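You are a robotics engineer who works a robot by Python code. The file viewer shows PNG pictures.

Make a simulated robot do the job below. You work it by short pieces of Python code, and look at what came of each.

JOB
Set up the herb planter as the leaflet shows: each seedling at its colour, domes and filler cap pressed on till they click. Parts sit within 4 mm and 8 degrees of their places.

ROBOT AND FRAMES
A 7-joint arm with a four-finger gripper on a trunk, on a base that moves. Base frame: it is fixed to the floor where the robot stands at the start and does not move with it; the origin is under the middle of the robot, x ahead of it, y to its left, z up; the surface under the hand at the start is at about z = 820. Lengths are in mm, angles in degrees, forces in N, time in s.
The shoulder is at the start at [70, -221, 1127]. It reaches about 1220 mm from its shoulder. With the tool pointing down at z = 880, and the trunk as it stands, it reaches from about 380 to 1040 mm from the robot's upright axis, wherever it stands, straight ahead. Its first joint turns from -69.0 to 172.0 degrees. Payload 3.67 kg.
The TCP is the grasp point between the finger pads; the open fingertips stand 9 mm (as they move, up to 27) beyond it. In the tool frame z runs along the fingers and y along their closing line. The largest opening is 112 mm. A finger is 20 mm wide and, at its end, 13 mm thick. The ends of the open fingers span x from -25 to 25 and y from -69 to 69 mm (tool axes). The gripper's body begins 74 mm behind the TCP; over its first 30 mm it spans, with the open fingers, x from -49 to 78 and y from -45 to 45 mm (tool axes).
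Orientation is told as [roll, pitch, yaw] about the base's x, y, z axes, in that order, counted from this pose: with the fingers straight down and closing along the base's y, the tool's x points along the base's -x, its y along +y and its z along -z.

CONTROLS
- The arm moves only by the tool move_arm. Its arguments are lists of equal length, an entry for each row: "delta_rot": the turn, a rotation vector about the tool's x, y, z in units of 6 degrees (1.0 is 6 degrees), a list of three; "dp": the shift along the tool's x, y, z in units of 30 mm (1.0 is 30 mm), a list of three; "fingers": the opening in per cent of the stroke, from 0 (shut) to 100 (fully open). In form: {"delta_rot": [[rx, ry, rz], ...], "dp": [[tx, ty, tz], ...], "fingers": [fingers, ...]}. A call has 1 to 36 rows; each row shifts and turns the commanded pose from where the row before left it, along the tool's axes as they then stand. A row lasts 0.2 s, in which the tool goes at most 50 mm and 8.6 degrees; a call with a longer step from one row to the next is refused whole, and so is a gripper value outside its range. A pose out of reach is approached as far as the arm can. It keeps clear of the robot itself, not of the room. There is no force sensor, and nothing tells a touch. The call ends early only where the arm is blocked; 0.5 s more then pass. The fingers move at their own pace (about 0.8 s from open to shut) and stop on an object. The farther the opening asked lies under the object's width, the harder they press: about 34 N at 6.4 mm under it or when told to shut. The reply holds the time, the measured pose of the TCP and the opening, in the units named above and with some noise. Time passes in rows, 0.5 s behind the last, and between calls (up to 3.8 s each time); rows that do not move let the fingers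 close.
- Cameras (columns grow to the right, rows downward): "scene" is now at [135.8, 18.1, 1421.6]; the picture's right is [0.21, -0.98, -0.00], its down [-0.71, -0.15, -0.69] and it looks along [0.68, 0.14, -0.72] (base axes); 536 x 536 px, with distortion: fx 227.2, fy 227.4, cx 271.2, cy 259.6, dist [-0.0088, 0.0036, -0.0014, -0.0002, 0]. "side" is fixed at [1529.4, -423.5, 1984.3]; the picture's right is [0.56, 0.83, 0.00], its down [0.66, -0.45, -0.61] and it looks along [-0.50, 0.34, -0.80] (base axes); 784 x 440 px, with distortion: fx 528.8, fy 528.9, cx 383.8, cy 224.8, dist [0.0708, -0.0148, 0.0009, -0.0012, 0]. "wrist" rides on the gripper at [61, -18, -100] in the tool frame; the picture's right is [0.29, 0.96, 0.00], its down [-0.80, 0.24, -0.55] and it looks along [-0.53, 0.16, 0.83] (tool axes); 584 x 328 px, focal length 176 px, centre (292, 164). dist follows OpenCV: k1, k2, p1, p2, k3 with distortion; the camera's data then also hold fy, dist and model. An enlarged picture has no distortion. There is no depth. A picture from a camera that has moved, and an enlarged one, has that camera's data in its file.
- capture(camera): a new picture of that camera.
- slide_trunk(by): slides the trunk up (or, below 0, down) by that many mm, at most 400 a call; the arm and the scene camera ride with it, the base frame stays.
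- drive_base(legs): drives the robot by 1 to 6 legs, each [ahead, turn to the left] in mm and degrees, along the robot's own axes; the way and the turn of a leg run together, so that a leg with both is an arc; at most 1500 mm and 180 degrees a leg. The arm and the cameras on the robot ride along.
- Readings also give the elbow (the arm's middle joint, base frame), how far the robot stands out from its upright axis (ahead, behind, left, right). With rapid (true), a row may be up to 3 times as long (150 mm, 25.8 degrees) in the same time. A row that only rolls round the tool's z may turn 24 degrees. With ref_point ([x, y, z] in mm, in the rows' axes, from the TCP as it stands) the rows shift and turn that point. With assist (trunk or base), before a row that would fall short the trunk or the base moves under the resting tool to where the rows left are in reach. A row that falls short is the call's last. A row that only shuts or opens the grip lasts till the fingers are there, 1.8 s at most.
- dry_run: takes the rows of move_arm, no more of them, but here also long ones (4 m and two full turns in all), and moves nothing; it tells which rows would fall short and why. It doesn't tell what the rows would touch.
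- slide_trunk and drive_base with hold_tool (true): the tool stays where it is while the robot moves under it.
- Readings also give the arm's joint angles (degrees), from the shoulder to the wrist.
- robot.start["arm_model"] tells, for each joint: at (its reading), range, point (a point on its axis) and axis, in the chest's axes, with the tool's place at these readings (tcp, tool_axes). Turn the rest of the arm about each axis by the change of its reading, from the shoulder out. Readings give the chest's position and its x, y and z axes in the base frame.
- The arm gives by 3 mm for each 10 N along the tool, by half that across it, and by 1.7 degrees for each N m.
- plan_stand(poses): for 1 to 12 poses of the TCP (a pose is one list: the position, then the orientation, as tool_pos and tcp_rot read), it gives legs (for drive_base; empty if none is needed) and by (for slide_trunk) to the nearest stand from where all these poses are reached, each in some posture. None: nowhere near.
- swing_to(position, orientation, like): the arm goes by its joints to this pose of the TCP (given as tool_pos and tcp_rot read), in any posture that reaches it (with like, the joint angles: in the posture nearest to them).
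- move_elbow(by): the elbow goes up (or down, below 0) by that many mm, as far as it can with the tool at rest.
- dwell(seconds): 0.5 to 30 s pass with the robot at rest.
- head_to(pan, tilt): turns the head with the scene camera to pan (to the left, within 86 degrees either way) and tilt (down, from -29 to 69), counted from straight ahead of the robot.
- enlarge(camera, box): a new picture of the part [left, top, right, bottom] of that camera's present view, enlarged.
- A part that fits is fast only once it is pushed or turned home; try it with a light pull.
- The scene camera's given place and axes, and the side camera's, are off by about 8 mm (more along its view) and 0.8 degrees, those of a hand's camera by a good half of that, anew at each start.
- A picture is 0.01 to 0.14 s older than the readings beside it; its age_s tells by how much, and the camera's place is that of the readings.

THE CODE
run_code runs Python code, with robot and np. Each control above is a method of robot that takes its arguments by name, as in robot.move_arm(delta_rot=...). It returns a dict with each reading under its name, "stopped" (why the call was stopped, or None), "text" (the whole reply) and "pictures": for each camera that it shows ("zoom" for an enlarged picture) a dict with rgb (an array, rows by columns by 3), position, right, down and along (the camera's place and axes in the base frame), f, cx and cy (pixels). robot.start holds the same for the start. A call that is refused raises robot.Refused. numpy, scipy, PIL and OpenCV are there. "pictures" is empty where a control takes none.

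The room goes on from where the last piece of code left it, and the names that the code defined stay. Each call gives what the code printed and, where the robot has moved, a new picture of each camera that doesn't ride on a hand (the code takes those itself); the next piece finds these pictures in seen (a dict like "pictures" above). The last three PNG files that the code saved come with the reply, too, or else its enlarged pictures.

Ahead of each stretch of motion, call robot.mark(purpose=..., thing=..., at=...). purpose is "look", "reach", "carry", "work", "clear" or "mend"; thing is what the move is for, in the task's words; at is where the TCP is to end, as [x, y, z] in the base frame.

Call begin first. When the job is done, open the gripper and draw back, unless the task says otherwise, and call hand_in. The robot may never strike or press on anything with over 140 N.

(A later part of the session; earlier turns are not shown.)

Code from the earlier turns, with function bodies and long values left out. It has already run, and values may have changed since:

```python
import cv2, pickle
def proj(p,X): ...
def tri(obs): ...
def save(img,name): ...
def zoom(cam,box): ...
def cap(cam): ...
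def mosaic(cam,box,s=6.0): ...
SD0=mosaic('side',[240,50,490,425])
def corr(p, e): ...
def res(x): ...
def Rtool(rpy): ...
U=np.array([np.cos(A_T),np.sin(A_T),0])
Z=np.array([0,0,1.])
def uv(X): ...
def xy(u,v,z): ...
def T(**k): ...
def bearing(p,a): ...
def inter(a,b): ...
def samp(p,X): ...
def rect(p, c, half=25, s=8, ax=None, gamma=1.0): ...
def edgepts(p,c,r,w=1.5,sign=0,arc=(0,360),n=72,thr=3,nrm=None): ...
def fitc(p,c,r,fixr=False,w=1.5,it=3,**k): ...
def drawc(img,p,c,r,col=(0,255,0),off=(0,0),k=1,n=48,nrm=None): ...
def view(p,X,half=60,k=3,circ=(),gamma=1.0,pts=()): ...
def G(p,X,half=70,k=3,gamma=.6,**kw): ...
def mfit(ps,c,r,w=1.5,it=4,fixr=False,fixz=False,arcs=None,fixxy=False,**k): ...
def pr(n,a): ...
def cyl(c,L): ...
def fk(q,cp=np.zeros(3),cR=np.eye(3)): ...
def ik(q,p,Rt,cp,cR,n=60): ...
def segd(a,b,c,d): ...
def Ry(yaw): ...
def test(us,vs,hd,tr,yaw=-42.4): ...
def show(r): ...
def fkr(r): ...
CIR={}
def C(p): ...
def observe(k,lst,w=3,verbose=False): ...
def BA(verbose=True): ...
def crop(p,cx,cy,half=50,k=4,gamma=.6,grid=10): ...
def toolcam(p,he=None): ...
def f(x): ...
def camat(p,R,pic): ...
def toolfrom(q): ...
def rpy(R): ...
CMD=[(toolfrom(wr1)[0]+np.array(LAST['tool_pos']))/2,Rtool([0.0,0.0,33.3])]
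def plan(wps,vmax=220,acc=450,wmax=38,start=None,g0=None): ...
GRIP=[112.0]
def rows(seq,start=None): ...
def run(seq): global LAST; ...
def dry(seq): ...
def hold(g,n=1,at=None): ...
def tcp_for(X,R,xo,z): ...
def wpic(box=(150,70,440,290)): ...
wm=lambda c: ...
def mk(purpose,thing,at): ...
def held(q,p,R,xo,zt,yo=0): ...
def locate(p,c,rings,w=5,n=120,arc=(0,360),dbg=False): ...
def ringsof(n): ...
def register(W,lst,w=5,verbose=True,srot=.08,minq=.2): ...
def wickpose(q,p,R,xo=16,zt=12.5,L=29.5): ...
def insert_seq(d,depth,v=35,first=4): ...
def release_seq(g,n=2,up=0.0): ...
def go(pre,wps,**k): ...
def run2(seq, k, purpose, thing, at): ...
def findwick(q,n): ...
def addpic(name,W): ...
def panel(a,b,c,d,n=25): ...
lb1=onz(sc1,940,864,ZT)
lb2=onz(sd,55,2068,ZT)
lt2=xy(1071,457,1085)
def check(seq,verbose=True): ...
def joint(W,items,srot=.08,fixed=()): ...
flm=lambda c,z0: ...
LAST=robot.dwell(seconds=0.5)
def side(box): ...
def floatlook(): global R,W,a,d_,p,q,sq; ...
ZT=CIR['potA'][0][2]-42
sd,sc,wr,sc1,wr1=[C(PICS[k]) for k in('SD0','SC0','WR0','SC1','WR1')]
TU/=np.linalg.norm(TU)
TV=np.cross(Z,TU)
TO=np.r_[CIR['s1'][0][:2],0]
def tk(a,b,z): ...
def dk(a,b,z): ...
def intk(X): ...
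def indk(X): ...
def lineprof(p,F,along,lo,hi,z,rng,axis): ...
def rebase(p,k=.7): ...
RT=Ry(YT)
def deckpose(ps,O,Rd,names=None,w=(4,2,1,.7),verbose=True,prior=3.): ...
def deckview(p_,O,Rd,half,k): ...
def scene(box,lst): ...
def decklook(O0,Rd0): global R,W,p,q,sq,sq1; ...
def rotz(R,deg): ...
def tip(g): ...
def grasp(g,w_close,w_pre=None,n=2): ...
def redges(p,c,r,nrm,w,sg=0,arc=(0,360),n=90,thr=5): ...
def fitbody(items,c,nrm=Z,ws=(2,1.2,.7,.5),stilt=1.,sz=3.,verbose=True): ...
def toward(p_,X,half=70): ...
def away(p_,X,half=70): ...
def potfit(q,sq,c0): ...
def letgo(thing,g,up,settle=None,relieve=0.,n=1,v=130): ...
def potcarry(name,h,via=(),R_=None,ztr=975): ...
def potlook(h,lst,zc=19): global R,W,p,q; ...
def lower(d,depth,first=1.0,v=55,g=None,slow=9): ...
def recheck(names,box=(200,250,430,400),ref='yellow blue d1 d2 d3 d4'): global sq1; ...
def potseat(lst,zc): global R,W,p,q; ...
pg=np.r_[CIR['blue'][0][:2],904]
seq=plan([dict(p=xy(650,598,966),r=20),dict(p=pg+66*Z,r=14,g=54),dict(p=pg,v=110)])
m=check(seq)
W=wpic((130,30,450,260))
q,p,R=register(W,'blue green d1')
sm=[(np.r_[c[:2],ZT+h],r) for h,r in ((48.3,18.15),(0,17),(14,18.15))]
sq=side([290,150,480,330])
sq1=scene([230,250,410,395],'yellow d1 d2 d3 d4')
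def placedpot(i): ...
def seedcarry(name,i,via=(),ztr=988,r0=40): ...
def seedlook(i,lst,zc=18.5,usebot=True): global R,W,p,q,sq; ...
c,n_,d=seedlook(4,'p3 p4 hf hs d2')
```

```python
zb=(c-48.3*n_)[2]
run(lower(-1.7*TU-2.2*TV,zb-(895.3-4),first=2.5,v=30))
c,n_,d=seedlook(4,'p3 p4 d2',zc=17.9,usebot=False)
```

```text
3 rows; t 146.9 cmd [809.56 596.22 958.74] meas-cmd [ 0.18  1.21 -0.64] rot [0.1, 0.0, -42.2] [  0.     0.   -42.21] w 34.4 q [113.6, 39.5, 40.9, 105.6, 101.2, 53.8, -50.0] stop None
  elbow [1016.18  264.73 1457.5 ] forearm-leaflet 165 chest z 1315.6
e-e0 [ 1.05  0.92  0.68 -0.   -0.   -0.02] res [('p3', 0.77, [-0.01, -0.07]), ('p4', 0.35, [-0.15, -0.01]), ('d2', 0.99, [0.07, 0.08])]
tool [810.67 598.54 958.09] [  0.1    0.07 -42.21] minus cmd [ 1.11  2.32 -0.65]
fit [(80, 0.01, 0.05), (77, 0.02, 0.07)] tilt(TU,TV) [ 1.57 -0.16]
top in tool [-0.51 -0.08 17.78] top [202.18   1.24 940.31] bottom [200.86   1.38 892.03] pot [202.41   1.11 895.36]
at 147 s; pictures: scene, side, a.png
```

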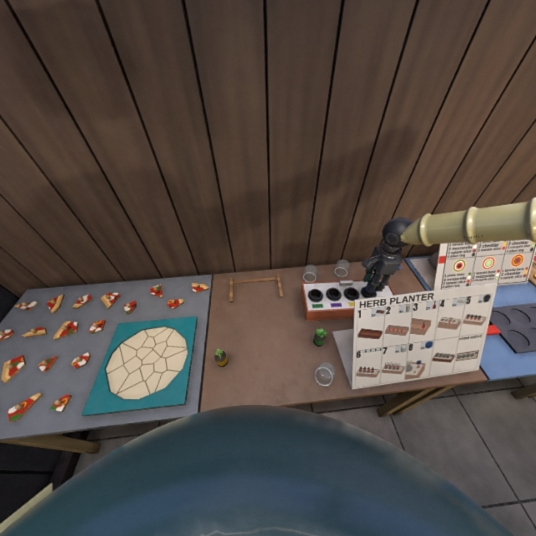

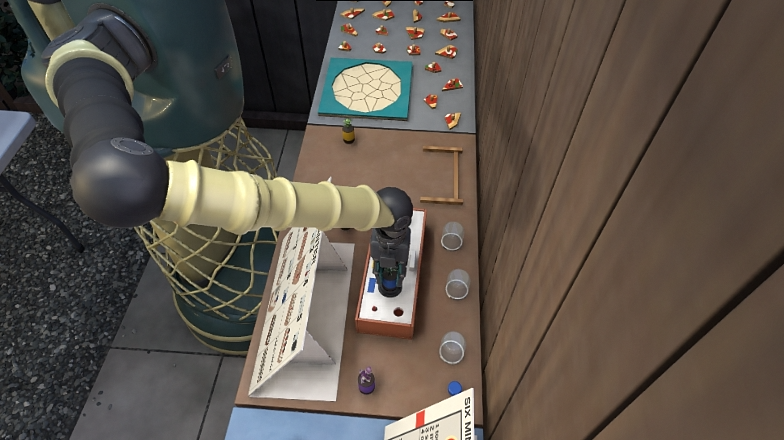

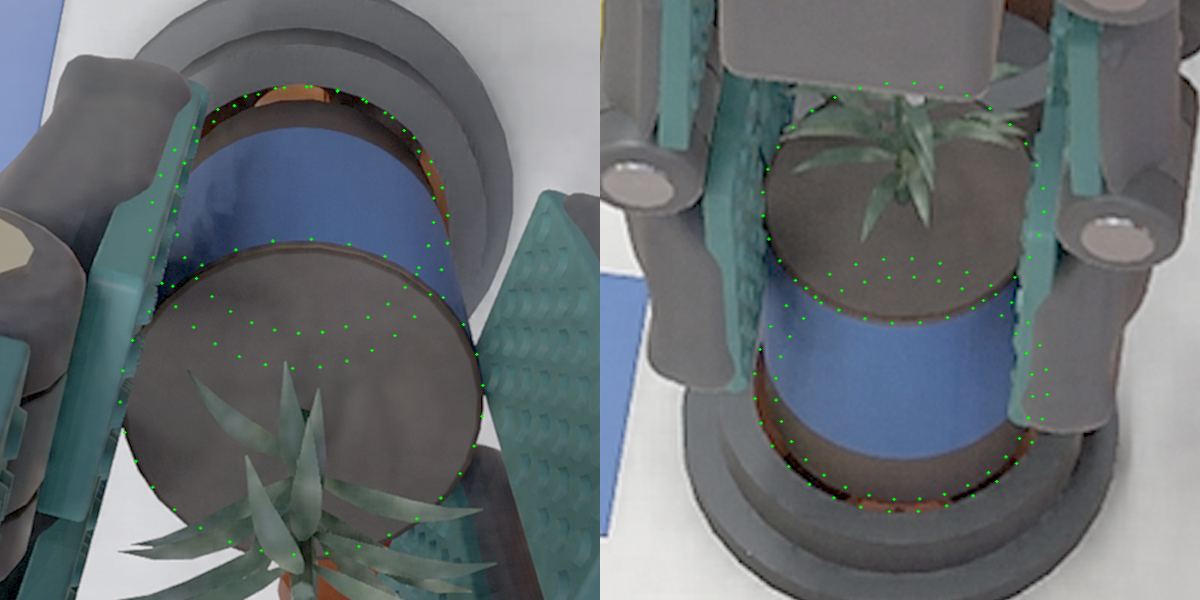

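```python
run(plan([dict(p=CMD[0]+.6*TU-(c[2]-905.6+1.8)*Z,v=50)]))
c,n_,d=seedlook(4,'p3 p4 d2 hf',zc=17.9,usebot=False)
```

```text
5 rows; t 148.1 cmd [810.16 596.19 922.23] meas-cmd [-0.31 -0.47  1.47] rot [0.1, 0.0, -42.2] [  0.     0.   -42.21] w 34.4 q [110.9, 38.6, 40.2, 104.6, 99.3, 51.5, -49.1] stop None
  elbow [1012.47  272.29 1441.2 ] forearm-leaflet 141 chest z 1315.6
e-e0 [ 1.14  2.07 -0.72 -0.01 -0.   -0.03] res [('p3', 0.66, [0.03, -0.09]), ('p4', 0.39, [-0.13, -0.01]), ('d2', 0.99, [0.18, 0.1]), ('hf', 0.65, [-0.19, 0.09])]
tool [810.82 597.42 925.14] [  0.14   0.04 -42.19] minus cmd [0.66 1.23 2.91]
fit [(78, 0.04, 0.07), (79, -0.0, 0.06)] tilt(TU,TV) [ 1.4  -0.94]
top in tool [-0.37 -0.13 17.36] top [202.26   0.08 907.78] bottom [201.08   0.87 859.5 ] pot [202.41   1.11 895.36]
at 148 s; pictures: scene, side, a.png
```

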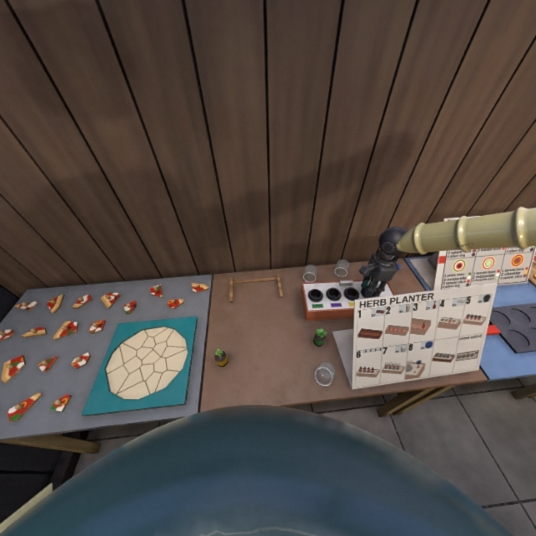

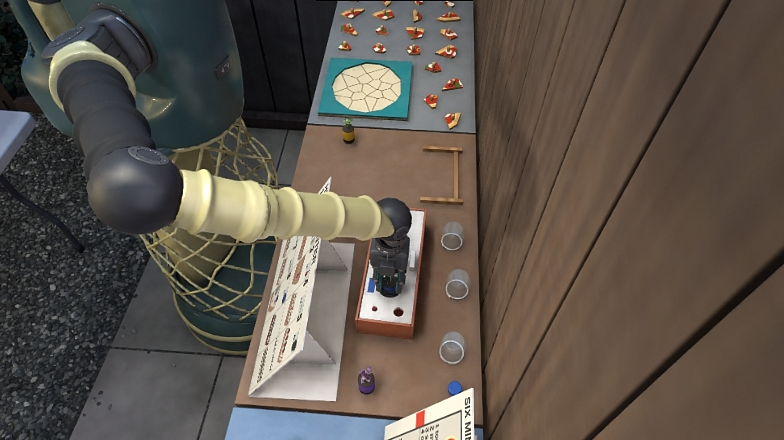

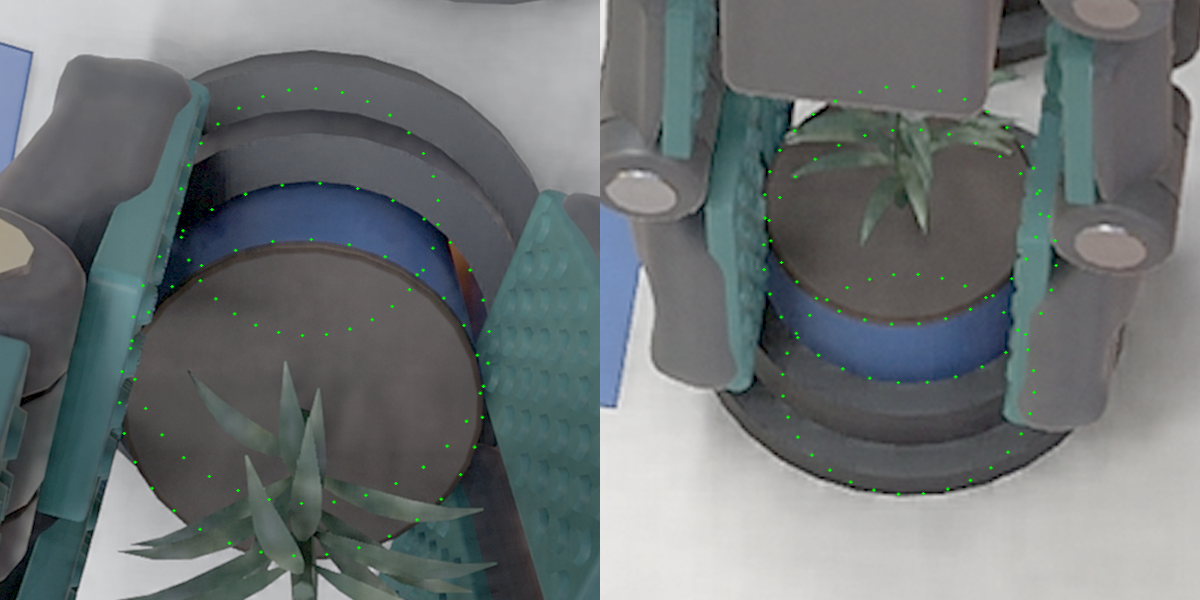

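```python
letgo('blue seedling',52,950,settle=-1.2*Z,relieve=1.5,n=1)
CMD[0]=CMD[0]+xy(.8,1.2,0)
assert recheck('yellow green',ref='yellow d1 d2 d3 d4 p1')
pg=np.r_[CIR['yellow'][0][:2],904]
seq=plan([dict(p=CMD[0]-60*TU+16*Z,r=30),dict(p=xy(560,590,968),r=120,g=54),dict(p=pg+66*Z,r=14),dict(p=pg,v=110)])
m=check(seq);assert min(m)>20
mk('reach','yellow seedling',np.r_[pg[:2],886])
run(seq)
W=wpic((130,30,450,260));q,p,R=register(W,'yellow');c=CIR['yellow'][0];print('in tool',R.T@(c-p))
sq=side([330,190,460,330]);sq1=scene([230,250,410,395],'d1 d2 d3 d4 p1 p2 p3')
def placedseed(i,name):
    X=np.r_[CIR['p%d'%i][0][:2],906.5]
    c,n_=fitbody([(sq,0,18.05,0,toward(sq,X,100)),(sq1,0,18.05,0,toward(sq1,X,90))],X,ws=(2.5,1.5,1,.6),stilt=.3);print(name,'top',intk(c),'pot',intk(CIR['p%d'%i][0]));return c
c4=placedseed(4,'blue')
save(np.hstack([view(q,c-10*Z,200,1.3,circ=[(c,18.1)],gamma=.55)[:500],view(sq,c4,100,2.5,circ=[(c4,18.05)],gamma=.55),view(sq1,c4,50,5,circ=[(c4,18.05)],gamma=.55)]),'a.png')
```

```text
5 rows; t 149.6 cmd [810.16 596.19 950.  ] meas-cmd [-0.88  0.23  0.7 ] rot [0.3, 0.0, -42.2] [  0.     0.   -42.21] w 52.1 q [113.2, 39.5, 40.6, 105.7, 100.6, 53.2, -49.6] stop None
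  elbow [1020.13  265.9  1452.7 ] forearm-leaflet 159 chest z 1315.6
yellow [-0.06 -0.07] 0.82; green [-0.11  0.16] 0.6; 
clear: forearm 108 hand 86 wall 179 q [108. -13.  55. 116.  91.  47.  19.] err 0.0
19 rows; t 153.8 cmd [257.64 426.6  904.  ] meas-cmd [-1.21 -2.61  1.  ] rot [0.2, 0.0, -42.3] [  0.     0.   -42.21] w 53.2 q [108.1, -13.1, 54.7, 116.2, 90.2, 47.3, 19.1] stop None
  elbow [ 604.53  485.3  1452.6 ] forearm-leaflet 298 chest z 1316.3
e-e0 [-0.05  0.39  0.04 -0.01 -0.    0.  ] res [('yellow', 0.85, [-0.02, -0.0])]
tool [256.84 424.43 904.6 ] [  0.16   0.01 -42.34] minus cmd [-0.8  -2.18  0.6 ]
in tool [-0.68  2.11 37.01]
e-e0 [ 0.47 -0.32 -0.37 -0.02  0.01  0.03] res [('d1', 0.67, [0.01, 0.06]), ('d2', 0.65, [0.23, 0.0]), ('d3', 0.64, [0.18, 0.11]), ('d4', 0.97, [0.05, 0.05]), ('p1', 0.75, [-0.12, -0.09]), ('p2', 0.67, [-0.15, -0.06]), ('p3', 0.71, [-0.15, -0.07])]
fit [(82, 0.04, 0.08), (75, 0.03, 0.11)] tilt(TU,TV) [1.8  2.11]
blue top [203.24  -2.88 906.11] pot [202.41   1.11 895.36]
at 154 s; pictures: scene, side, a.png
```

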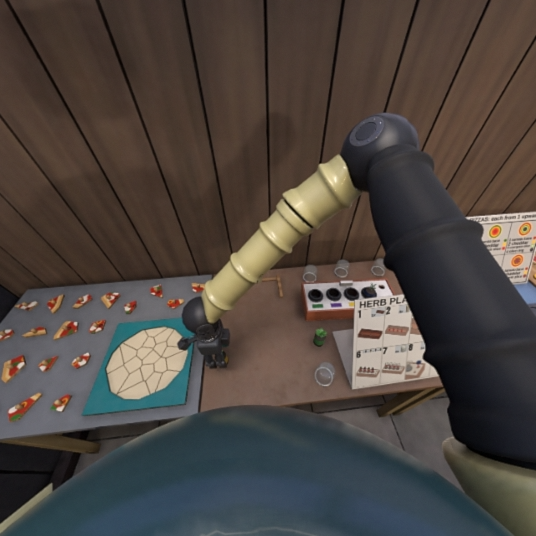

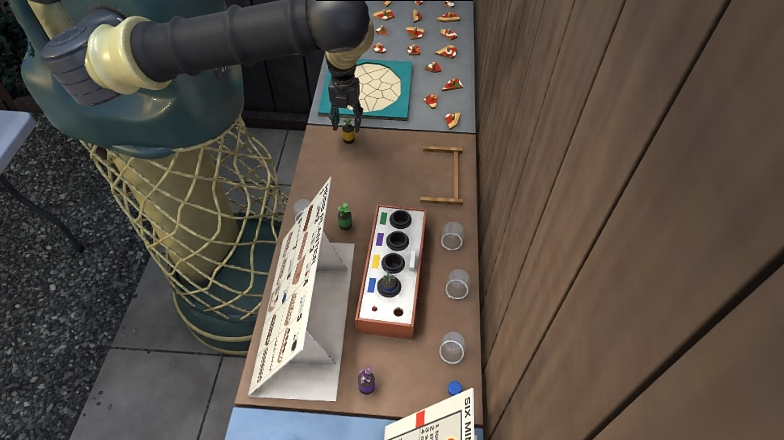

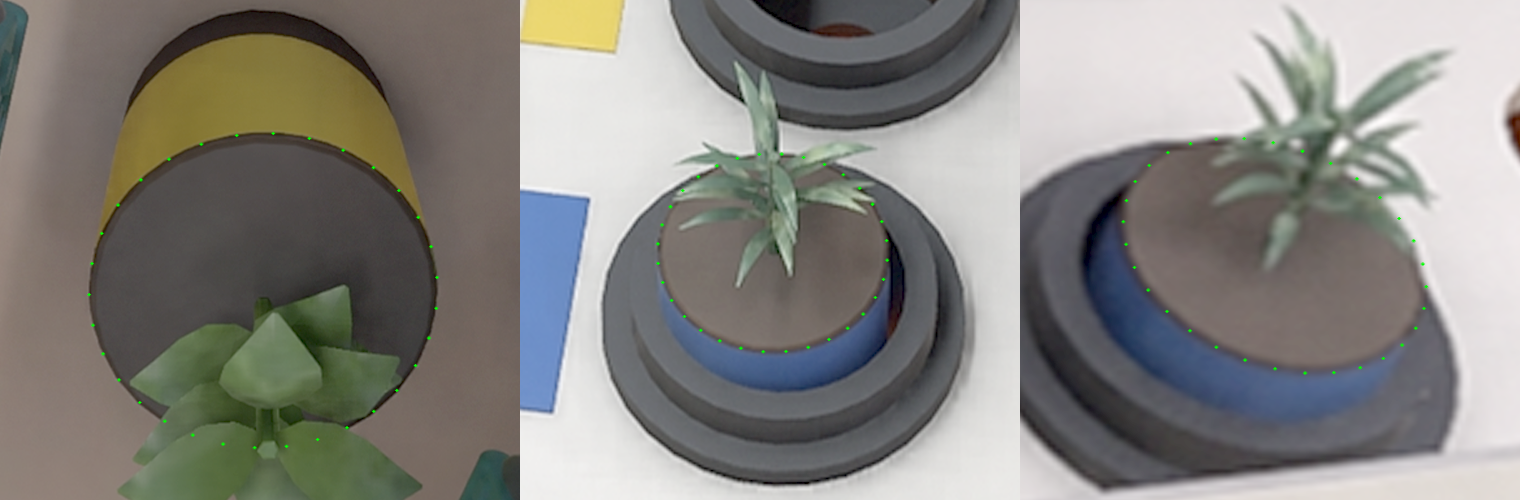

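```python
def potnow(i,sq,sq1=None,upd=True):
    X=np.r_[CIR['p%d'%i][0][:2],895.3]
    a=locate(sq,X-8*Z,[(28.9,0)],w=4,arc=(-130,130));b=locate(sq,X,[(24.2,0)],w=4,arc=(-100,100));c=locate(sq,X-12.7*Z,[(28.9,0)],w=4,arc=(-60,60))
    print('pot',i,intk(a[0]),round(a[1],2),intk(b[0]),round(b[1],2),intk(c[0]),round(c[1],2));return a[0]
for i in range(1,5): potnow(i,sq)
for n in('hs','hf'): print(n,intk(locate(sq,CIR[n][0],ringsof(n),w=2)[0]),intk(CIR[n][0]))
print(lineprof(sq,tk,0,130,190,ZT+66,(-72,-50),1),lineprof(sq,tk,0,130,190,ZT+66,(55,72),1),lineprof(sq,tk,0,-30,30,ZT+66,(286,305),0))
save(np.zeros((8,8,3)),'a.png')
```

```text
pot 1 [ -0.66   2.11 887.3 ] 0.85 [ -0.71   2.13 895.3 ] 0.93 [ -0.73   2.11 882.6 ] 1.0
pot 2 [ 68.36   2.82 887.3 ] 0.85 [ 68.38   2.84 895.3 ] 0.96 [ 68.28   2.8  882.6 ] 1.0
pot 3 [136.42  -0.   887.3 ] 0.79 [136.47   0.01 895.3 ] 0.93 [133.53  -0.35 882.6 ] 0.81
pot 4 [202.69  -1.2  887.3 ] 0.82 [202.67  -1.2  895.3 ] 0.85 [202.59  -1.23 882.6 ] 1.0
hs [265.19 -27.21 882.3 ] [265.2  -27.09 882.3 ]
hf [265.21  28.8  882.26] [265.23  28.91 882.26]
[(-66.9, 124), (-61.4, 99), (-59.55, 113), (-58.7, 418), (-57.05, 17), (-50.8, 92)] [(60.8, 177), (61.6, 68), (66.55, 78), (67.8, 82)] [(290.5, 9), (291.3, 9), (292.2, 17), (293.55, 352), (294.45, 139), (297.9, 23), (299.75, 62)]
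at 154 s; pictures: a.png
```

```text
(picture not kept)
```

```python
CIR['p4'][0]=tk(202.7,-1.2,895.3)
rebase(p,.4)
grasp(np.r_[CIR['yellow'][0][:2],886.3],28,w_pre=46)
seedcarry('yellow seedling',3,via=[dict(p=xy(540,600,990),r=130)])
c,n_,d=seedlook(3,'p2 p3 hf d2 d1',zc=18.3)
```

```text
5 rows; t 155.4 cmd [257.64 426.6  886.3 ] meas-cmd [-1.11 -0.98  1.7 ] rot [-0.1, 0.1, -42.2] [  0.     0.   -42.21] w 34.0 q [106.7, -13.6, 53.4, 115.2, 89.0, 46.6, 19.3] stop None
  elbow [ 603.01  488.58 1439.1 ] forearm-leaflet 289 chest z 1316.3
clear: forearm 124 hand 96 wall 178 q [113.  35.  44. 108. 101.  54. -43.] err 0.0
19 rows; t 160.2 cmd [745.44 600.78 969.  ] meas-cmd [-3.44 -1.29  2.3 ] rot [-0.1, 0.1, -42.2] [  0.     0.   -42.21] w 34.0 q [113.1, 35.4, 44.0, 108.3, 100.5, 54.7, -42.7] stop None
  elbow [ 993.52  293.62 1463.5 ] forearm-leaflet 178 chest z 1316.3
e-e0 [ 0.64  0.91  0.87  0.01 -0.    0.01] res [('p2', 0.82, [-0.01, -0.05]), ('p3', 0.35, [-0.18, -0.01]), ('hf', 0.95, [0.09, 0.08]), ('d2', 0.99, [0.04, 0.04]), ('d1', 0.58, [0.02, -0.04])]
tool [743.53 600.89 970.22] [ -0.05   0.11 -42.31] minus cmd [-1.91  0.12  1.22]
fit [(74, 0.11, 0.11), (90, 0.05, 0.06), (88, -0.04, 0.05), (90, -0.03, 0.12), (89, 0.02, 0.06), (56, -0.4, 0.4)] tilt(TU,TV) [ 0.14 -0.18]
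top in tool [-0.03 -0.08 19.95] top [134.51   0.02 950.27] bottom [134.4    0.17 901.97] pot [136.44   0.1  895.38]
at 160 s; pictures: scene, side, a.png
```

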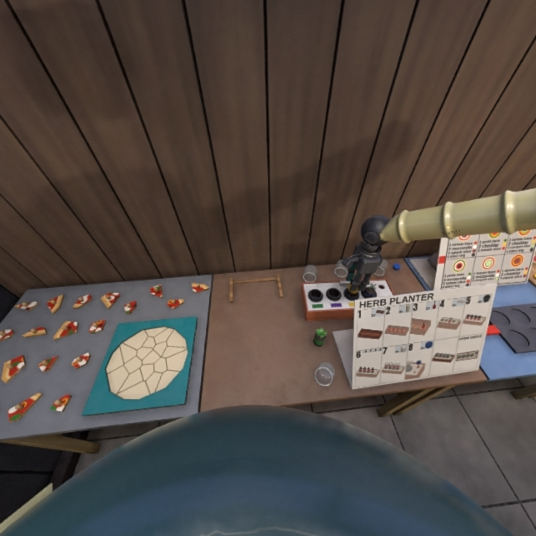

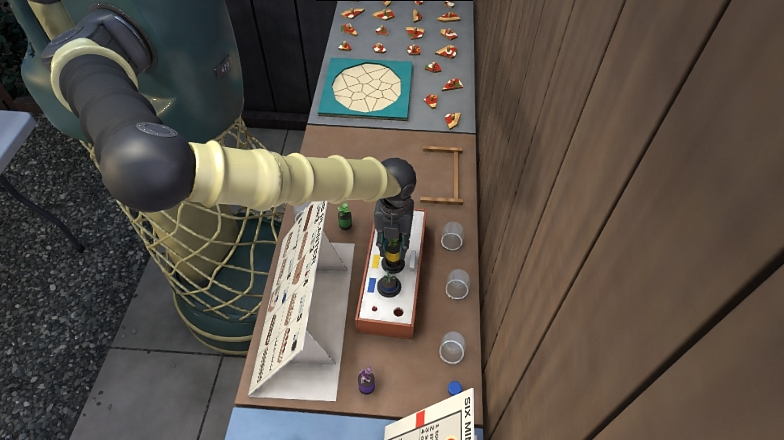

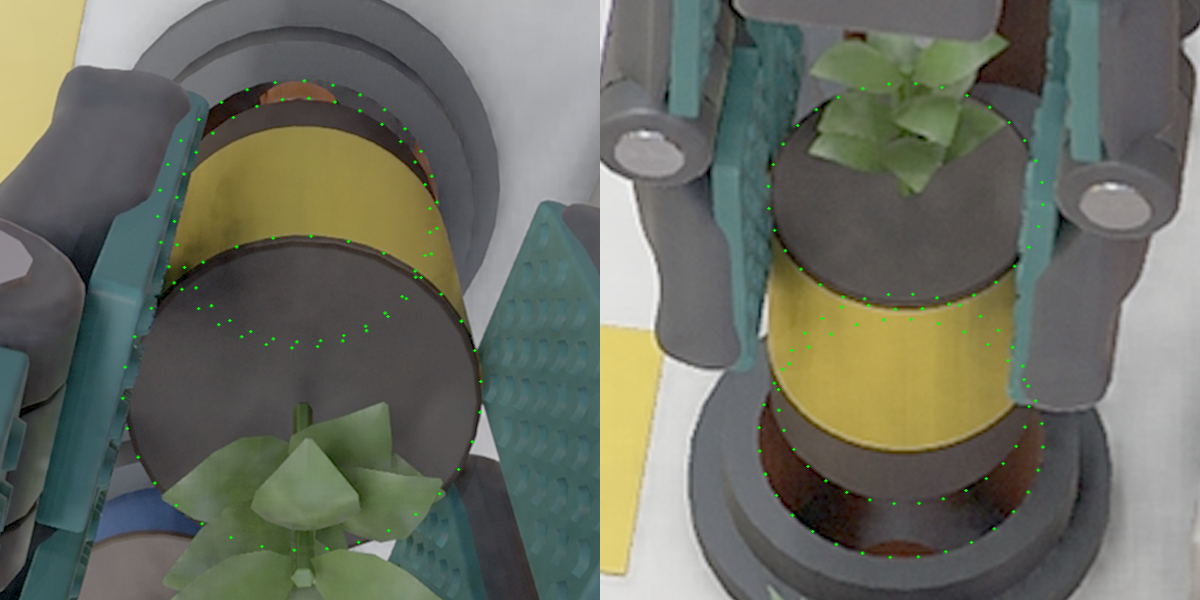

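```python
def seedin(i,lst,d,zc,aim):
    global c,n_
    zb=(c-48.3*n_)[2]
    run(lower(d,zb-(895.3-4),first=2.5,v=30))
    c,n_,_=seedlook(i,lst,zc=zc,usebot=False)
    zt=(R.T@(c-p))[2]
    if abs(zt-zc)>1 or c[2]-48.3>894.3: print('NOT IN');return False
    e=aim-c;e[2]=0;print('aim err',intk(e+TO)[:2])
    run(plan([dict(p=CMD[0]+.6*e-(c[2]-906.2+1.8)*Z,v=50)]))
    c,n_,_=seedlook(i,lst,zc=zc,usebot=False);return True
seedin(3,'p2 p3 hf d2 d1',1.2*TU,19.95,tk(136,.3,0))
```

```text
3 rows; t 161.2 cmd [746.64 600.71 958.33] meas-cmd [-0.8  -0.55  1.47] rot [-0.1, 0.2, -42.2] [  0.     0.   -42.21] w 34.0 q [112.4, 35.4, 43.7, 107.9, 100.0, 54.1, -42.7] stop None
  elbow [ 994.7   292.64 1459.9 ] forearm-leaflet 171 chest z 1315.6
e-e0 [ 0.84  0.41 -0.35  0.01 -0.02  0.02] res [('p2', 0.74, [0.07, -0.07]), ('p3', 0.39, [-0.14, -0.02]), ('hf', 0.94, [-0.02, 0.12]), ('d2', 1.0, [0.0, 0.07]), ('d1', 0.46, [0.01, -0.01])]
tool [746.07 601.04 960.59] [ -0.1    0.17 -42.29] minus cmd [-0.58  0.33  2.26]
fit [(77, -0.0, 0.04), (89, -0.0, 0.05)] tilt(TU,TV) [ 0.41 -0.09]
top in tool [ 0.17 -0.08 19.77] top [136.82   0.28 940.83] bottom [136.47   0.36 892.53] pot [136.44   0.1  895.38]
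aim err [-0.82  0.02]
5 rows; t 163.1 cmd [746.15 600.75 921.91] meas-cmd [-0.07 -1.68  4.49] rot [-0.1, 0.1, -42.2] [  0.     0.   -42.21] w 34.0 q [109.6, 34.4, 42.8, 106.5, 98.0, 51.9, -41.9] stop None
  elbow [ 991.63  307.17 1441.  ] forearm-leaflet 149 chest z 1316.0
e-e0 [ 1.    0.27  0.8   0.03 -0.    0.  ] res [('p2', 0.66, [0.07, -0.04]), ('p3', 0.38, [-0.34, -0.08]), ('hf', 0.91, [0.27, 0.11]), ('d2', 1.0, [0.03, 0.03]), ('d1', 0.26, [-0.02, 0.09])]
tool [746.65 600.61 925.47] [ -0.1    0.11 -42.32] minus cmd [ 0.5  -0.14  3.56]
fit [(80, 0.02, 0.09), (69, 0.02, 0.12)] tilt(TU,TV) [-13.02  -1.83]
top in tool [-1.37  0.06 20.69] top [138.99   0.02 904.77] bottom [149.96   1.56 857.76] pot [136.44   0.1  895.38]
at 163 s; pictures: scene, side, a.png
```

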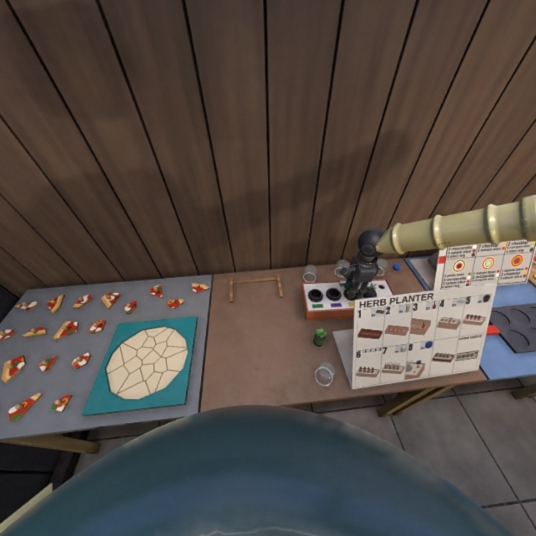

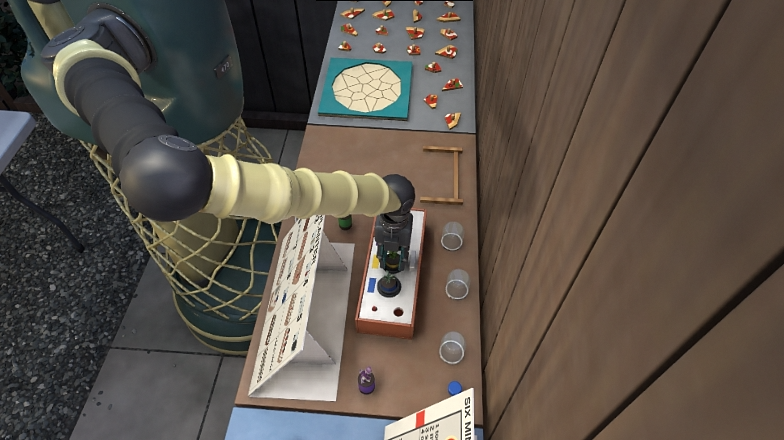

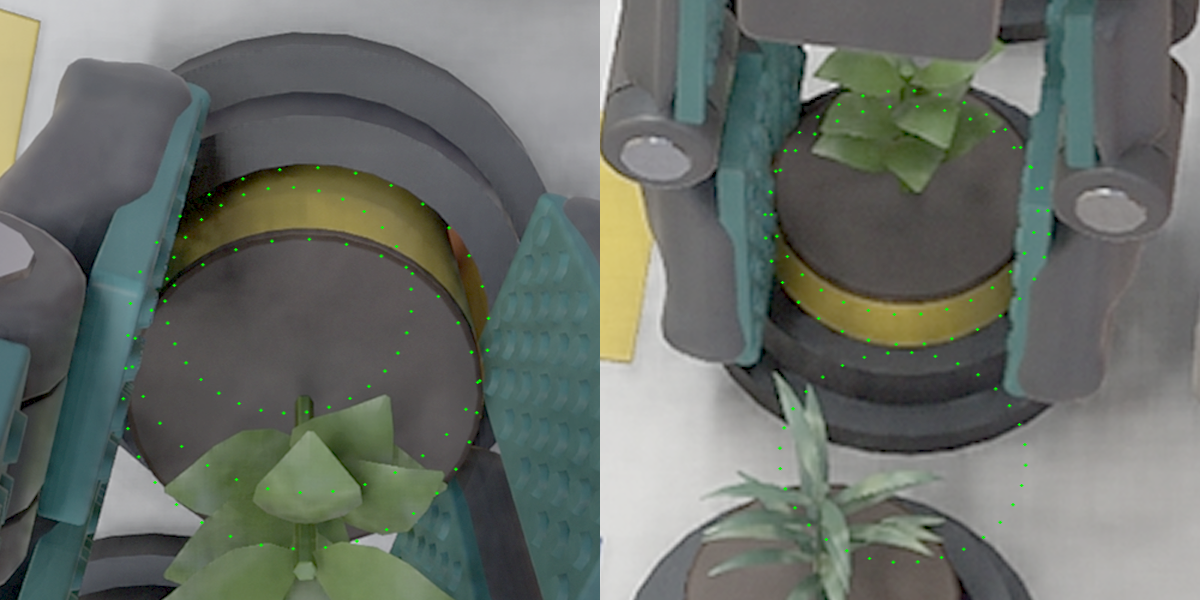

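```python
letgo('yellow seedling',45,985,relieve=2.5,n=1)
sq=side([330,200,460,400]);a=locate(sq,CIR['purple'][0],ringsof('purple'),w=4);print(uv(a[0]),a[1],uv(CIR['purple'][0]))
a=locate(sq,tk(136,0,906),[(18.05,0)],w=4,arc=(-100,100));print('yellow top',intk(a[0]),a[1]);potnow(3,sq)
pg=np.r_[CIR['purple'][0][:2],906]
seq=plan([dict(p=xy(770,600,995),r=15),dict(p=xy(960,590,992),r=40,g=54),dict(p=pg+66*Z,r=14),dict(p=pg,v=110)])
m=check(seq);dry(seq);check(seq+plan([dict(p=pg-20*Z)],start=seq[-1][:2]))
save(view(sq,tk(170,0,900),160,2,gamma=.7),'a.png')
```

```text
5 rows; t 164.5 cmd [746.15 600.75 985.  ] meas-cmd [-2.87  0.17  0.3 ] rot [0.0, 0.3, -42.3] [  0.     0.   -42.21] w 45.2 q [114.4, 36.0, 44.4, 108.6, 101.6, 55.6, -43.4] stop None
  elbow [ 999.45  283.35 1471.8 ] forearm-leaflet 190 chest z 1315.8
[1033.09  563.95  867.59] 0.8416666666666667 [1033.08  563.98  867.59]
yellow top [138.07  -0.04 906.  ] 0.825
pot 3 [136.17  -0.1  887.3 ] 0.77 [136.16  -0.08 895.3 ] 0.83 [136.16  -0.08 882.6 ] 0.92
clear: forearm 43 hand 57 wall 178 q [109.  53.  39.  92. 103.  55. -75.] err 0.0
12 every row is in reach
clear: forearm 29 hand 56 wall 178 q [107.  53.  39.  91. 102.  53. -75.] err 0.0
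at 165 s; pictures: scene, side, a.png
```

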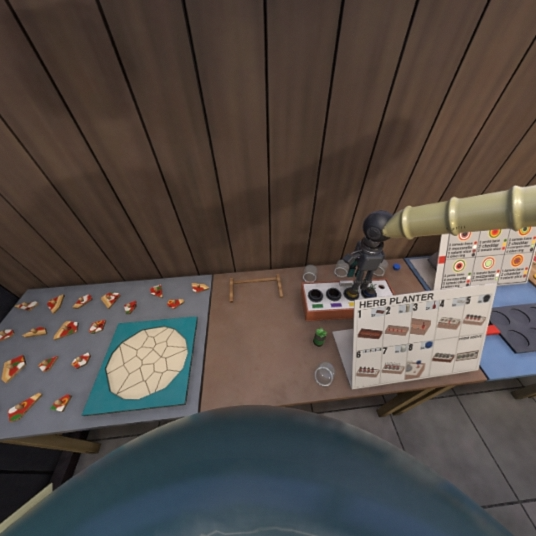

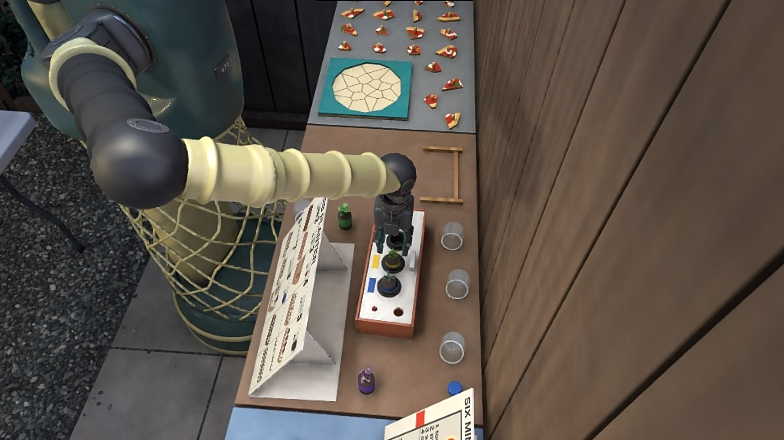

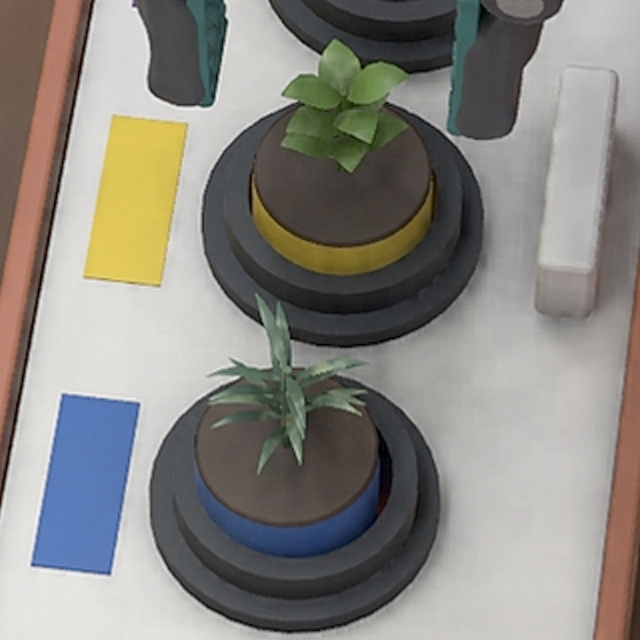

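```python
CIR['p3'][0]=tk(136.2,-.1,895.3)
mk('reach','purple seedling',np.r_[pg[:2],886])
run(seq)
W=wpic((130,30,450,260));q,p,R=register(W,'purple');c=CIR['purple'][0];print('in tool',R.T@(c-p))
check(plan([dict(p=np.r_[pg[:2],885])]))
save(cv2.resize(W['rgb'],None,fx=.3,fy=.3,interpolation=cv2.INTER_AREA),'a.png')
```

```text
12 rows; t 167.9 cmd [1033.08  563.98  906.  ] meas-cmd [-0.77 -1.94 -1.2 ] rot [-0.3, 0.0, -42.4] [  0.     0.   -42.21] w 53.9 q [109.2, 53.1, 38.8, 92.0, 102.5, 54.9, -74.7] stop None
  elbow [1082.87  166.34 1398.1 ] forearm-leaflet 95 chest z 1315.8
e-e0 [ 0.74  1.37  0.13 -0.02  0.01  0.  ] res [('purple', 0.68, [-0.05, -0.05])]
tool [1033.75  563.85  905.57] [ -0.19  -0.03 -42.35] minus cmd [ 0.67 -0.13 -0.43]
in tool [ 0.7   0.22 37.97]
clear: forearm 29 hand 54 wall 215 q [107.  52.  39.  91. 102.  53. -75.] err 0.0
at 168 s; pictures: scene, side, a.png
```

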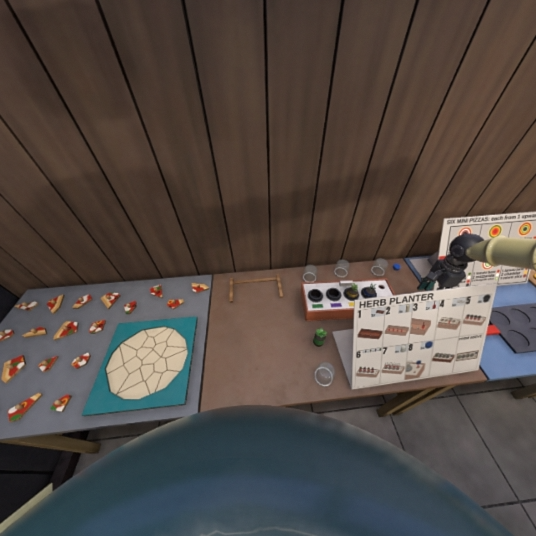

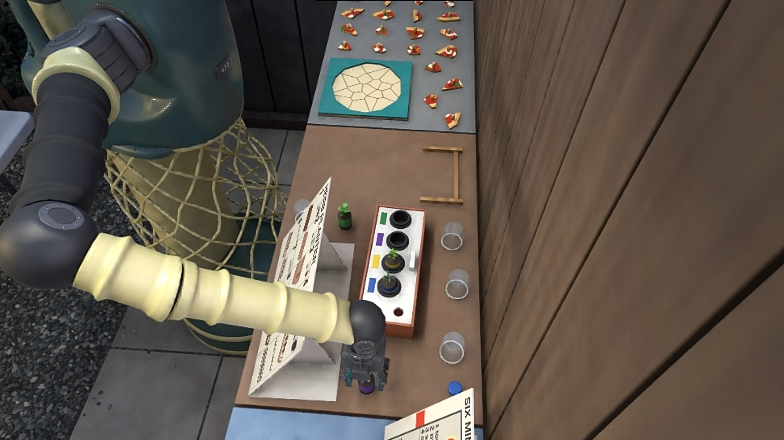

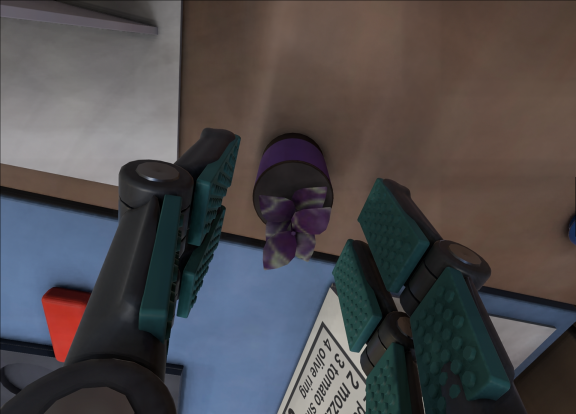

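```python
rebase(p,.4)
grasp(np.r_[CIR['purple'][0][:2],885.8],28,w_pre=46)
pp=np.r_[CIR['p2'][0][:2],969]-.6*TV
mk('carry','purple seedling',np.r_[pp[:2],924])
seq=plan([dict(p=np.r_[CMD[0][:2],990],r=50),dict(p=xy(900,585,1034),r=50),dict(p=np.r_[pp[:2],1034],r=22),dict(p=pp,v=90)]);seq+=hold(GRIP[0],1,seq[-1])
m=check(seq);assert min(m)>20
run(seq)
def seedlook(i,lst,zc=18.5,usebot=True):
    global W,q,p,R,sq
    W=wpic((100,20,480,290));q,p,R=register(W,lst,w=4)
    X=CIR['p%d'%i][0];pq=proj(SD0|dict(f=528.8,cx=383.8,cy=224.8),X)[0];sq=side([pq[0]-65,pq[1]-50,pq[0]+65,pq[1]+23])
    c0=p+R@[0.3,0,zc]
    if usebot:
        best=max(((locate(q,c0+dz*Z,[(18.1,0)],w=2,arc=toward(q,c0,100))) for dz in (-2,0,2)),key=lambda a:a[1]);c=best[0]
        it=[(q,0,18.05,0,toward(q,c,100)),(sq,0,18.05,0,toward(sq,c,60)),(q,-33.5,18.05,0,toward(q,c,55)),(q,-48.3,17,0,toward(q,c,45)),(sq,-33.5,18.05,0,toward(sq,c,60))]
        c,n_=fitbody(it,c,ws=(1.5,1,.7,.5))
    else:
        c=p+R@INH[0];n_=Z;a=locate(q,c,[(18.1,0)],w=1.5,arc=toward(q,c,100));print('in-hand shift',R.T@(a[0]-c),round(a[1],2));c=a[0]
    if usebot: INH[0]=R.T@(c-p)
    print('top in tool',R.T@(c-p),'top',intk(c),'bottom',intk(c-48.3*n_),'pot',intk(X))
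    cc=[(c,18.05),(c-48.3*n_,17),(X,19.3)]
    save(np.hstack([view(q,c-25*Z,250,1,circ=cc,gamma=.5),view(sq,c-25*Z,100,2.5,circ=cc,gamma=.5)]),'a.png');return c,n_,X-(c-48.3*n_)
INH=[None]
c,n_,d=seedlook(2,'p1 p2 hf d2 d1',zc=18.5)
```

```text
5 rows; t 170.2 cmd [1033.08  563.98  885.8 ] meas-cmd [-2.26 -0.44  1.1 ] rot [0.1, 0.2, -42.3] [  0.     0.   -42.21] w 34.0 q [107.5, 52.6, 38.9, 91.3, 102.2, 53.2, -74.6] stop None
  elbow [1080.3   174.57 1388.7 ] forearm-leaflet 82 chest z 1315.8
clear: forearm 35 hand 57 wall 172 q [113.  30.  45. 109. 101.  54. -36.] err 0.0
17 rows; t 173.8 cmd [677.61 606.57 969.  ] meas-cmd [-4.2  -0.05  1.2 ] rot [0.1, 0.1, -42.3] [  0.     0.   -42.21] w 34.0 q [112.7, 29.3, 45.3, 109.2, 100.6, 53.2, -36.0] stop None
  elbow [ 954.54  333.18 1470.3 ] forearm-leaflet 185 chest z 1315.8
e-e0 [-0.01  0.34  0.94  0.04  0.   -0.02] res [('p1', 0.76, [0.01, -0.03]), ('p2', 0.39, [-0.27, -0.04]), ('hf', 0.94, [0.22, 0.05]), ('d2', 0.2, [-0.06, -0.02]), ('d1', 0.98, [0.08, 0.05])]
tool [675.61 607.2  969.85] [  0.16   0.1  -42.33] minus cmd [-2.01  0.63  0.85]
fit [(76, -0.0, 0.04), (82, -0.04, 0.2), (89, -0.05, 0.05), (86, 0.1, 0.15), (90, 0.05, 0.05)] tilt(TU,TV) [-0.16 -0.01]
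top in tool [ 0.4   0.02 19.25] top [ 65.93   2.93 950.6 ] bottom [ 66.06   2.94 902.3 ] pot [ 68.4    2.93 895.29]
at 174 s; pictures: scene, side, a.png
```

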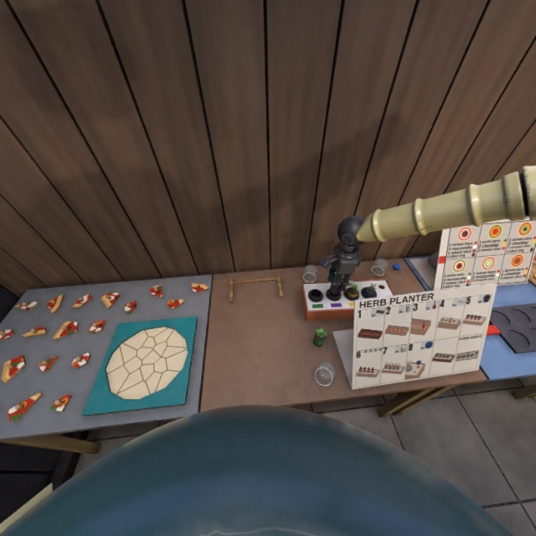

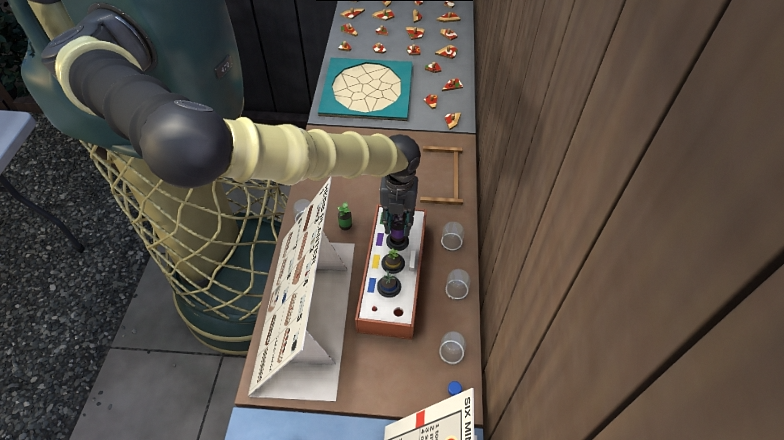

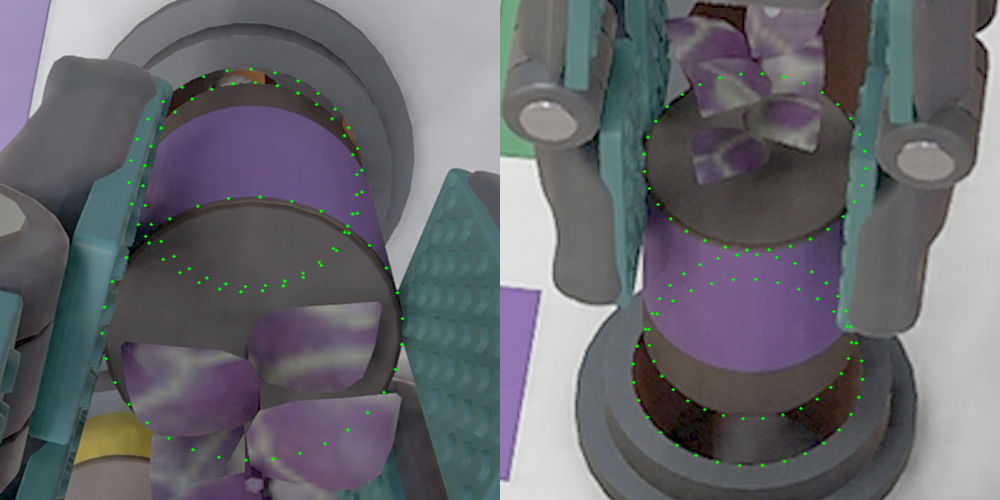

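```python
def seedin(i,lst,d,aim):
    global c,n_
    zb=(c-48.3*n_)[2]
    run(lower(d,zb-(895.3-4),first=2.5,v=30))
    c,n_,_=seedlook(i,lst,usebot=False)
    if np.linalg.norm(R.T@(c-p)-INH[0])>.7 or c[2]-48.3>894.3: print('NOT IN');return False
    e=aim-c;e[2]=0;print('aim err',intk(e+TO)[:2])
    run(plan([dict(p=CMD[0]+.7*e-(c[2]-906+1.5)*Z,v=50)]))
    c,n_,_=seedlook(i,lst,usebot=False);return True
seedin(2,'p1 p2 hf d2 d1',1.4*TU-.3*TV,tk(67.8,.3,0))
```

```text
3 rows; t 174.9 cmd [679.  606.2 958. ] meas-cmd [-1.47  0.19  0.8 ] rot [0.1, 0.2, -42.3] [  0.     0.   -42.21] w 34.0 q [112.0, 29.2, 44.9, 108.9, 99.9, 52.6, -35.8] stop None
  elbow [ 956.26  335.36 1468.8 ] forearm-leaflet 178 chest z 1315.8
e-e0 [ 0.33  0.6  -0.67 -0.   -0.    0.02] res [('p1', 0.72, [0.09, -0.03]), ('p2', 0.4, [-0.16, 0.01]), ('hf', 0.96, [0.05, 0.15]), ('d2', 0.25, [-0.09, -0.08]), ('d1', 0.98, [-0.01, 0.01])]
tool [677.45 606.3  959.98] [  0.18   0.16 -42.31] minus cmd [-1.55  0.1   1.98]
in-hand shift [-0.05  0.   -0.  ] 0.76
top in tool [ 0.35  0.02 19.25] top [ 67.84   2.14 940.73] bottom [ 67.84   2.14 892.43] pot [ 68.4    2.93 895.29]
aim err [-0.04 -1.84]
5 rows; t 176.2 cmd [678.9  604.92 921.77] meas-cmd [-2.77 -2.51  2.03] rot [0.1, 0.1, -42.3] [  0.     0.   -42.21] w 34.0 q [109.4, 28.3, 43.7, 108.0, 97.4, 50.4, -34.5] stop None
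  elbow [ 950.17  346.14 1444.9 ] forearm-leaflet 155 chest z 1315.9
e-e0 [ 1.22  1.18  0.02  0.01  0.03 -0.02] res [('p1', 0.65, [0.06, 0.09]), ('p2', 0.37, [-0.27, -1.12]), ('hf', 0.77, [0.41, 0.22]), ('d2', 0.4, [-0.02, -0.07]), ('d1', 0.97, [0.03, 0.02])]
tool [677.5  604.22 924.66] [  0.2    0.09 -42.29] minus cmd [-1.4  -0.7   2.89]
in-hand shift [-0.08 -0.01 -0.  ] 0.62
top in tool [ 0.32  0.02 19.25] top [ 68.05   0.06 905.41] bottom [ 68.05   0.06 857.11] pot [ 68.4    2.93 895.29]
at 176 s; pictures: scene, side, a.png
```

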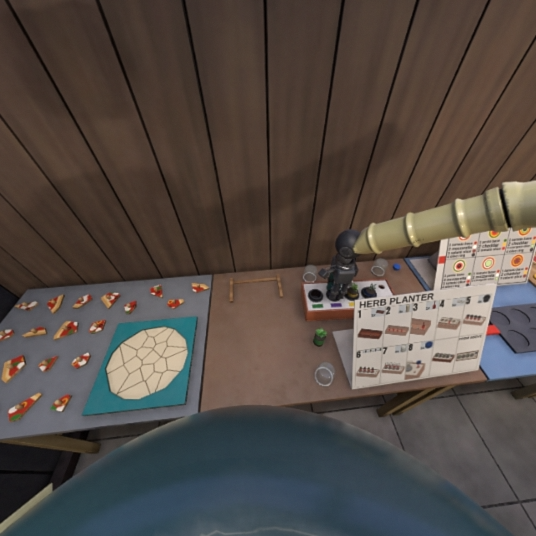

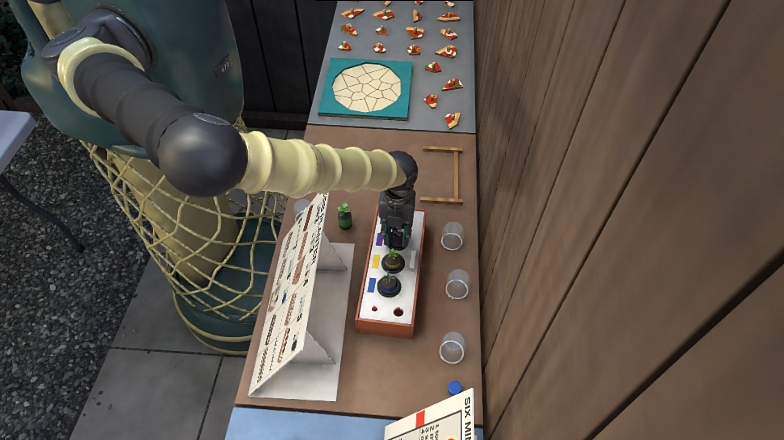

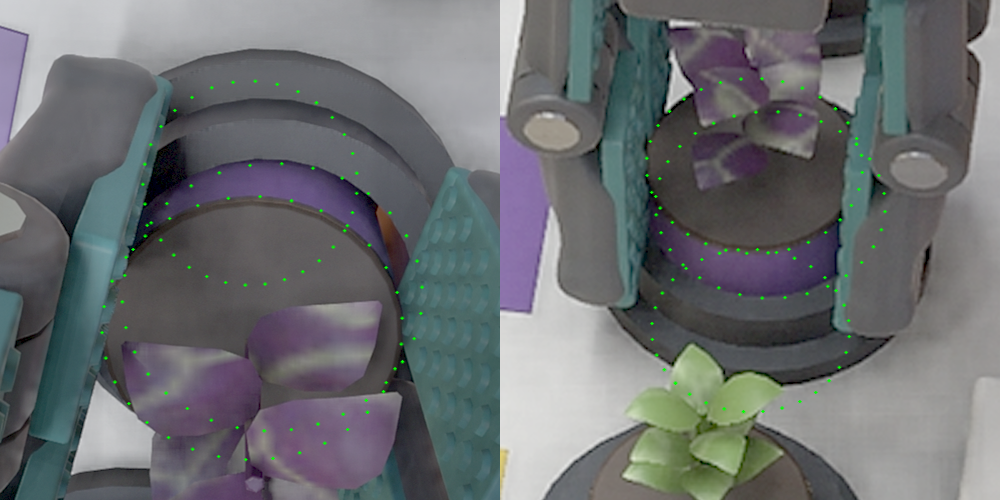

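```python
letgo('purple seedling',50,950,relieve=2.,n=1)
CMD[0]=CMD[0]+xy(-1.0,0,.7)
print('corner',T(SD0=(541,760),SC0=(1072,306),SC1=(956,329))[1:],T(SD0=(547,764),SC0=(1069,311),SC1=(953,327))[1:])
assert recheck('green',ref='d1 d2 d3 d4 p1')
EDGE=np.vstack([panel(xy(649,452,1085),lt2,lb1-U,lb2,60)])
def check2(seq):
    q=np.array(LAST['joint angles']);cp=np.array(LAST['chest position']);cR=np.array(LAST['chest axes']).T;out=[]
    for p,R,g in seq:
        q,e=ik(q,p,R,cp,cR);_,_,pts,_=fk(q,cp,cR)
        a,b=pts[5],pts[3];Ln=np.linalg.norm(b-a);t=np.clip((EDGE-a)@(b-a)/Ln**2,0,1)
        f=(np.linalg.norm(EDGE-a-t[:,None]*(b-a),axis=1)-np.interp(t*Ln,[0,40,80,400,480],[44,40,44,50,60])).min()
        L=(EDGE-p)@R;h=1e9
        for lo,hi in (([-36,-46,-150],[36,46,-74]),([-50,-22,-135],[0,22,-74]),([0,-45,-150],[90,10,-74]),([-27,-g/2-22,-74],[27,g/2+22,27])):
            h=min(h,np.linalg.norm(np.maximum(0,np.maximum(np.array(lo)-L,L-np.array(hi))),axis=1).min())
        cyl=np.hypot(np.maximum(0,np.hypot(L[:,0],L[:,1])-42),np.maximum(0,np.maximum(-222-L[:,2],L[:,2]+150))).min()
        out.append((round(f),round(min(h,cyl))))
    print(out);return np.min(out)
G_=np.r_[CIR['green'][0][:2],0]
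pg=G_+905*Z
seq=plan([dict(p=CMD[0]-55*TU+6*Z,r=25),dict(p=xy(545,560,955),r=45,g=56),dict(p=G_-62*TU+925*Z,r=35),dict(p=pg,v=90)])
check2(seq+plan([dict(p=G_+885*Z)],start=seq[-1][:2]))
save(np.zeros((8,8,3)),'a.png')
```

```text
4 rows; t 178.2 cmd [678.9  604.92 950.  ] meas-cmd [-2.55 -2.46  0.7 ] rot [0.0, 0.2, -42.2] [  0.     0.   -42.21] w 49.9 q [111.4, 29.2, 44.5, 108.9, 99.2, 52.0, -35.5] stop None
  elbow [ 955.19  338.88 1460.3 ] forearm-leaflet 171 chest z 1315.8
corner (array([ 651.37,  449.44, 1083.39]), array([0.4, 0.2, 0.6])) (array([ 651.35,  451.32, 1080.88]), array([0.1, 1.2, 1.3]))
green [-0.11  0.06] 0.68; 
[(131, 105), (135, 106), (133, 97), (125, 87), (113, 82), (97, 71), (84, 65), (69, 52), (53, 36), (37, 20), (29, 13), (26, 14), (19, 17), (16, 17)]
at 178 s; pictures: scene, side, a.png
```

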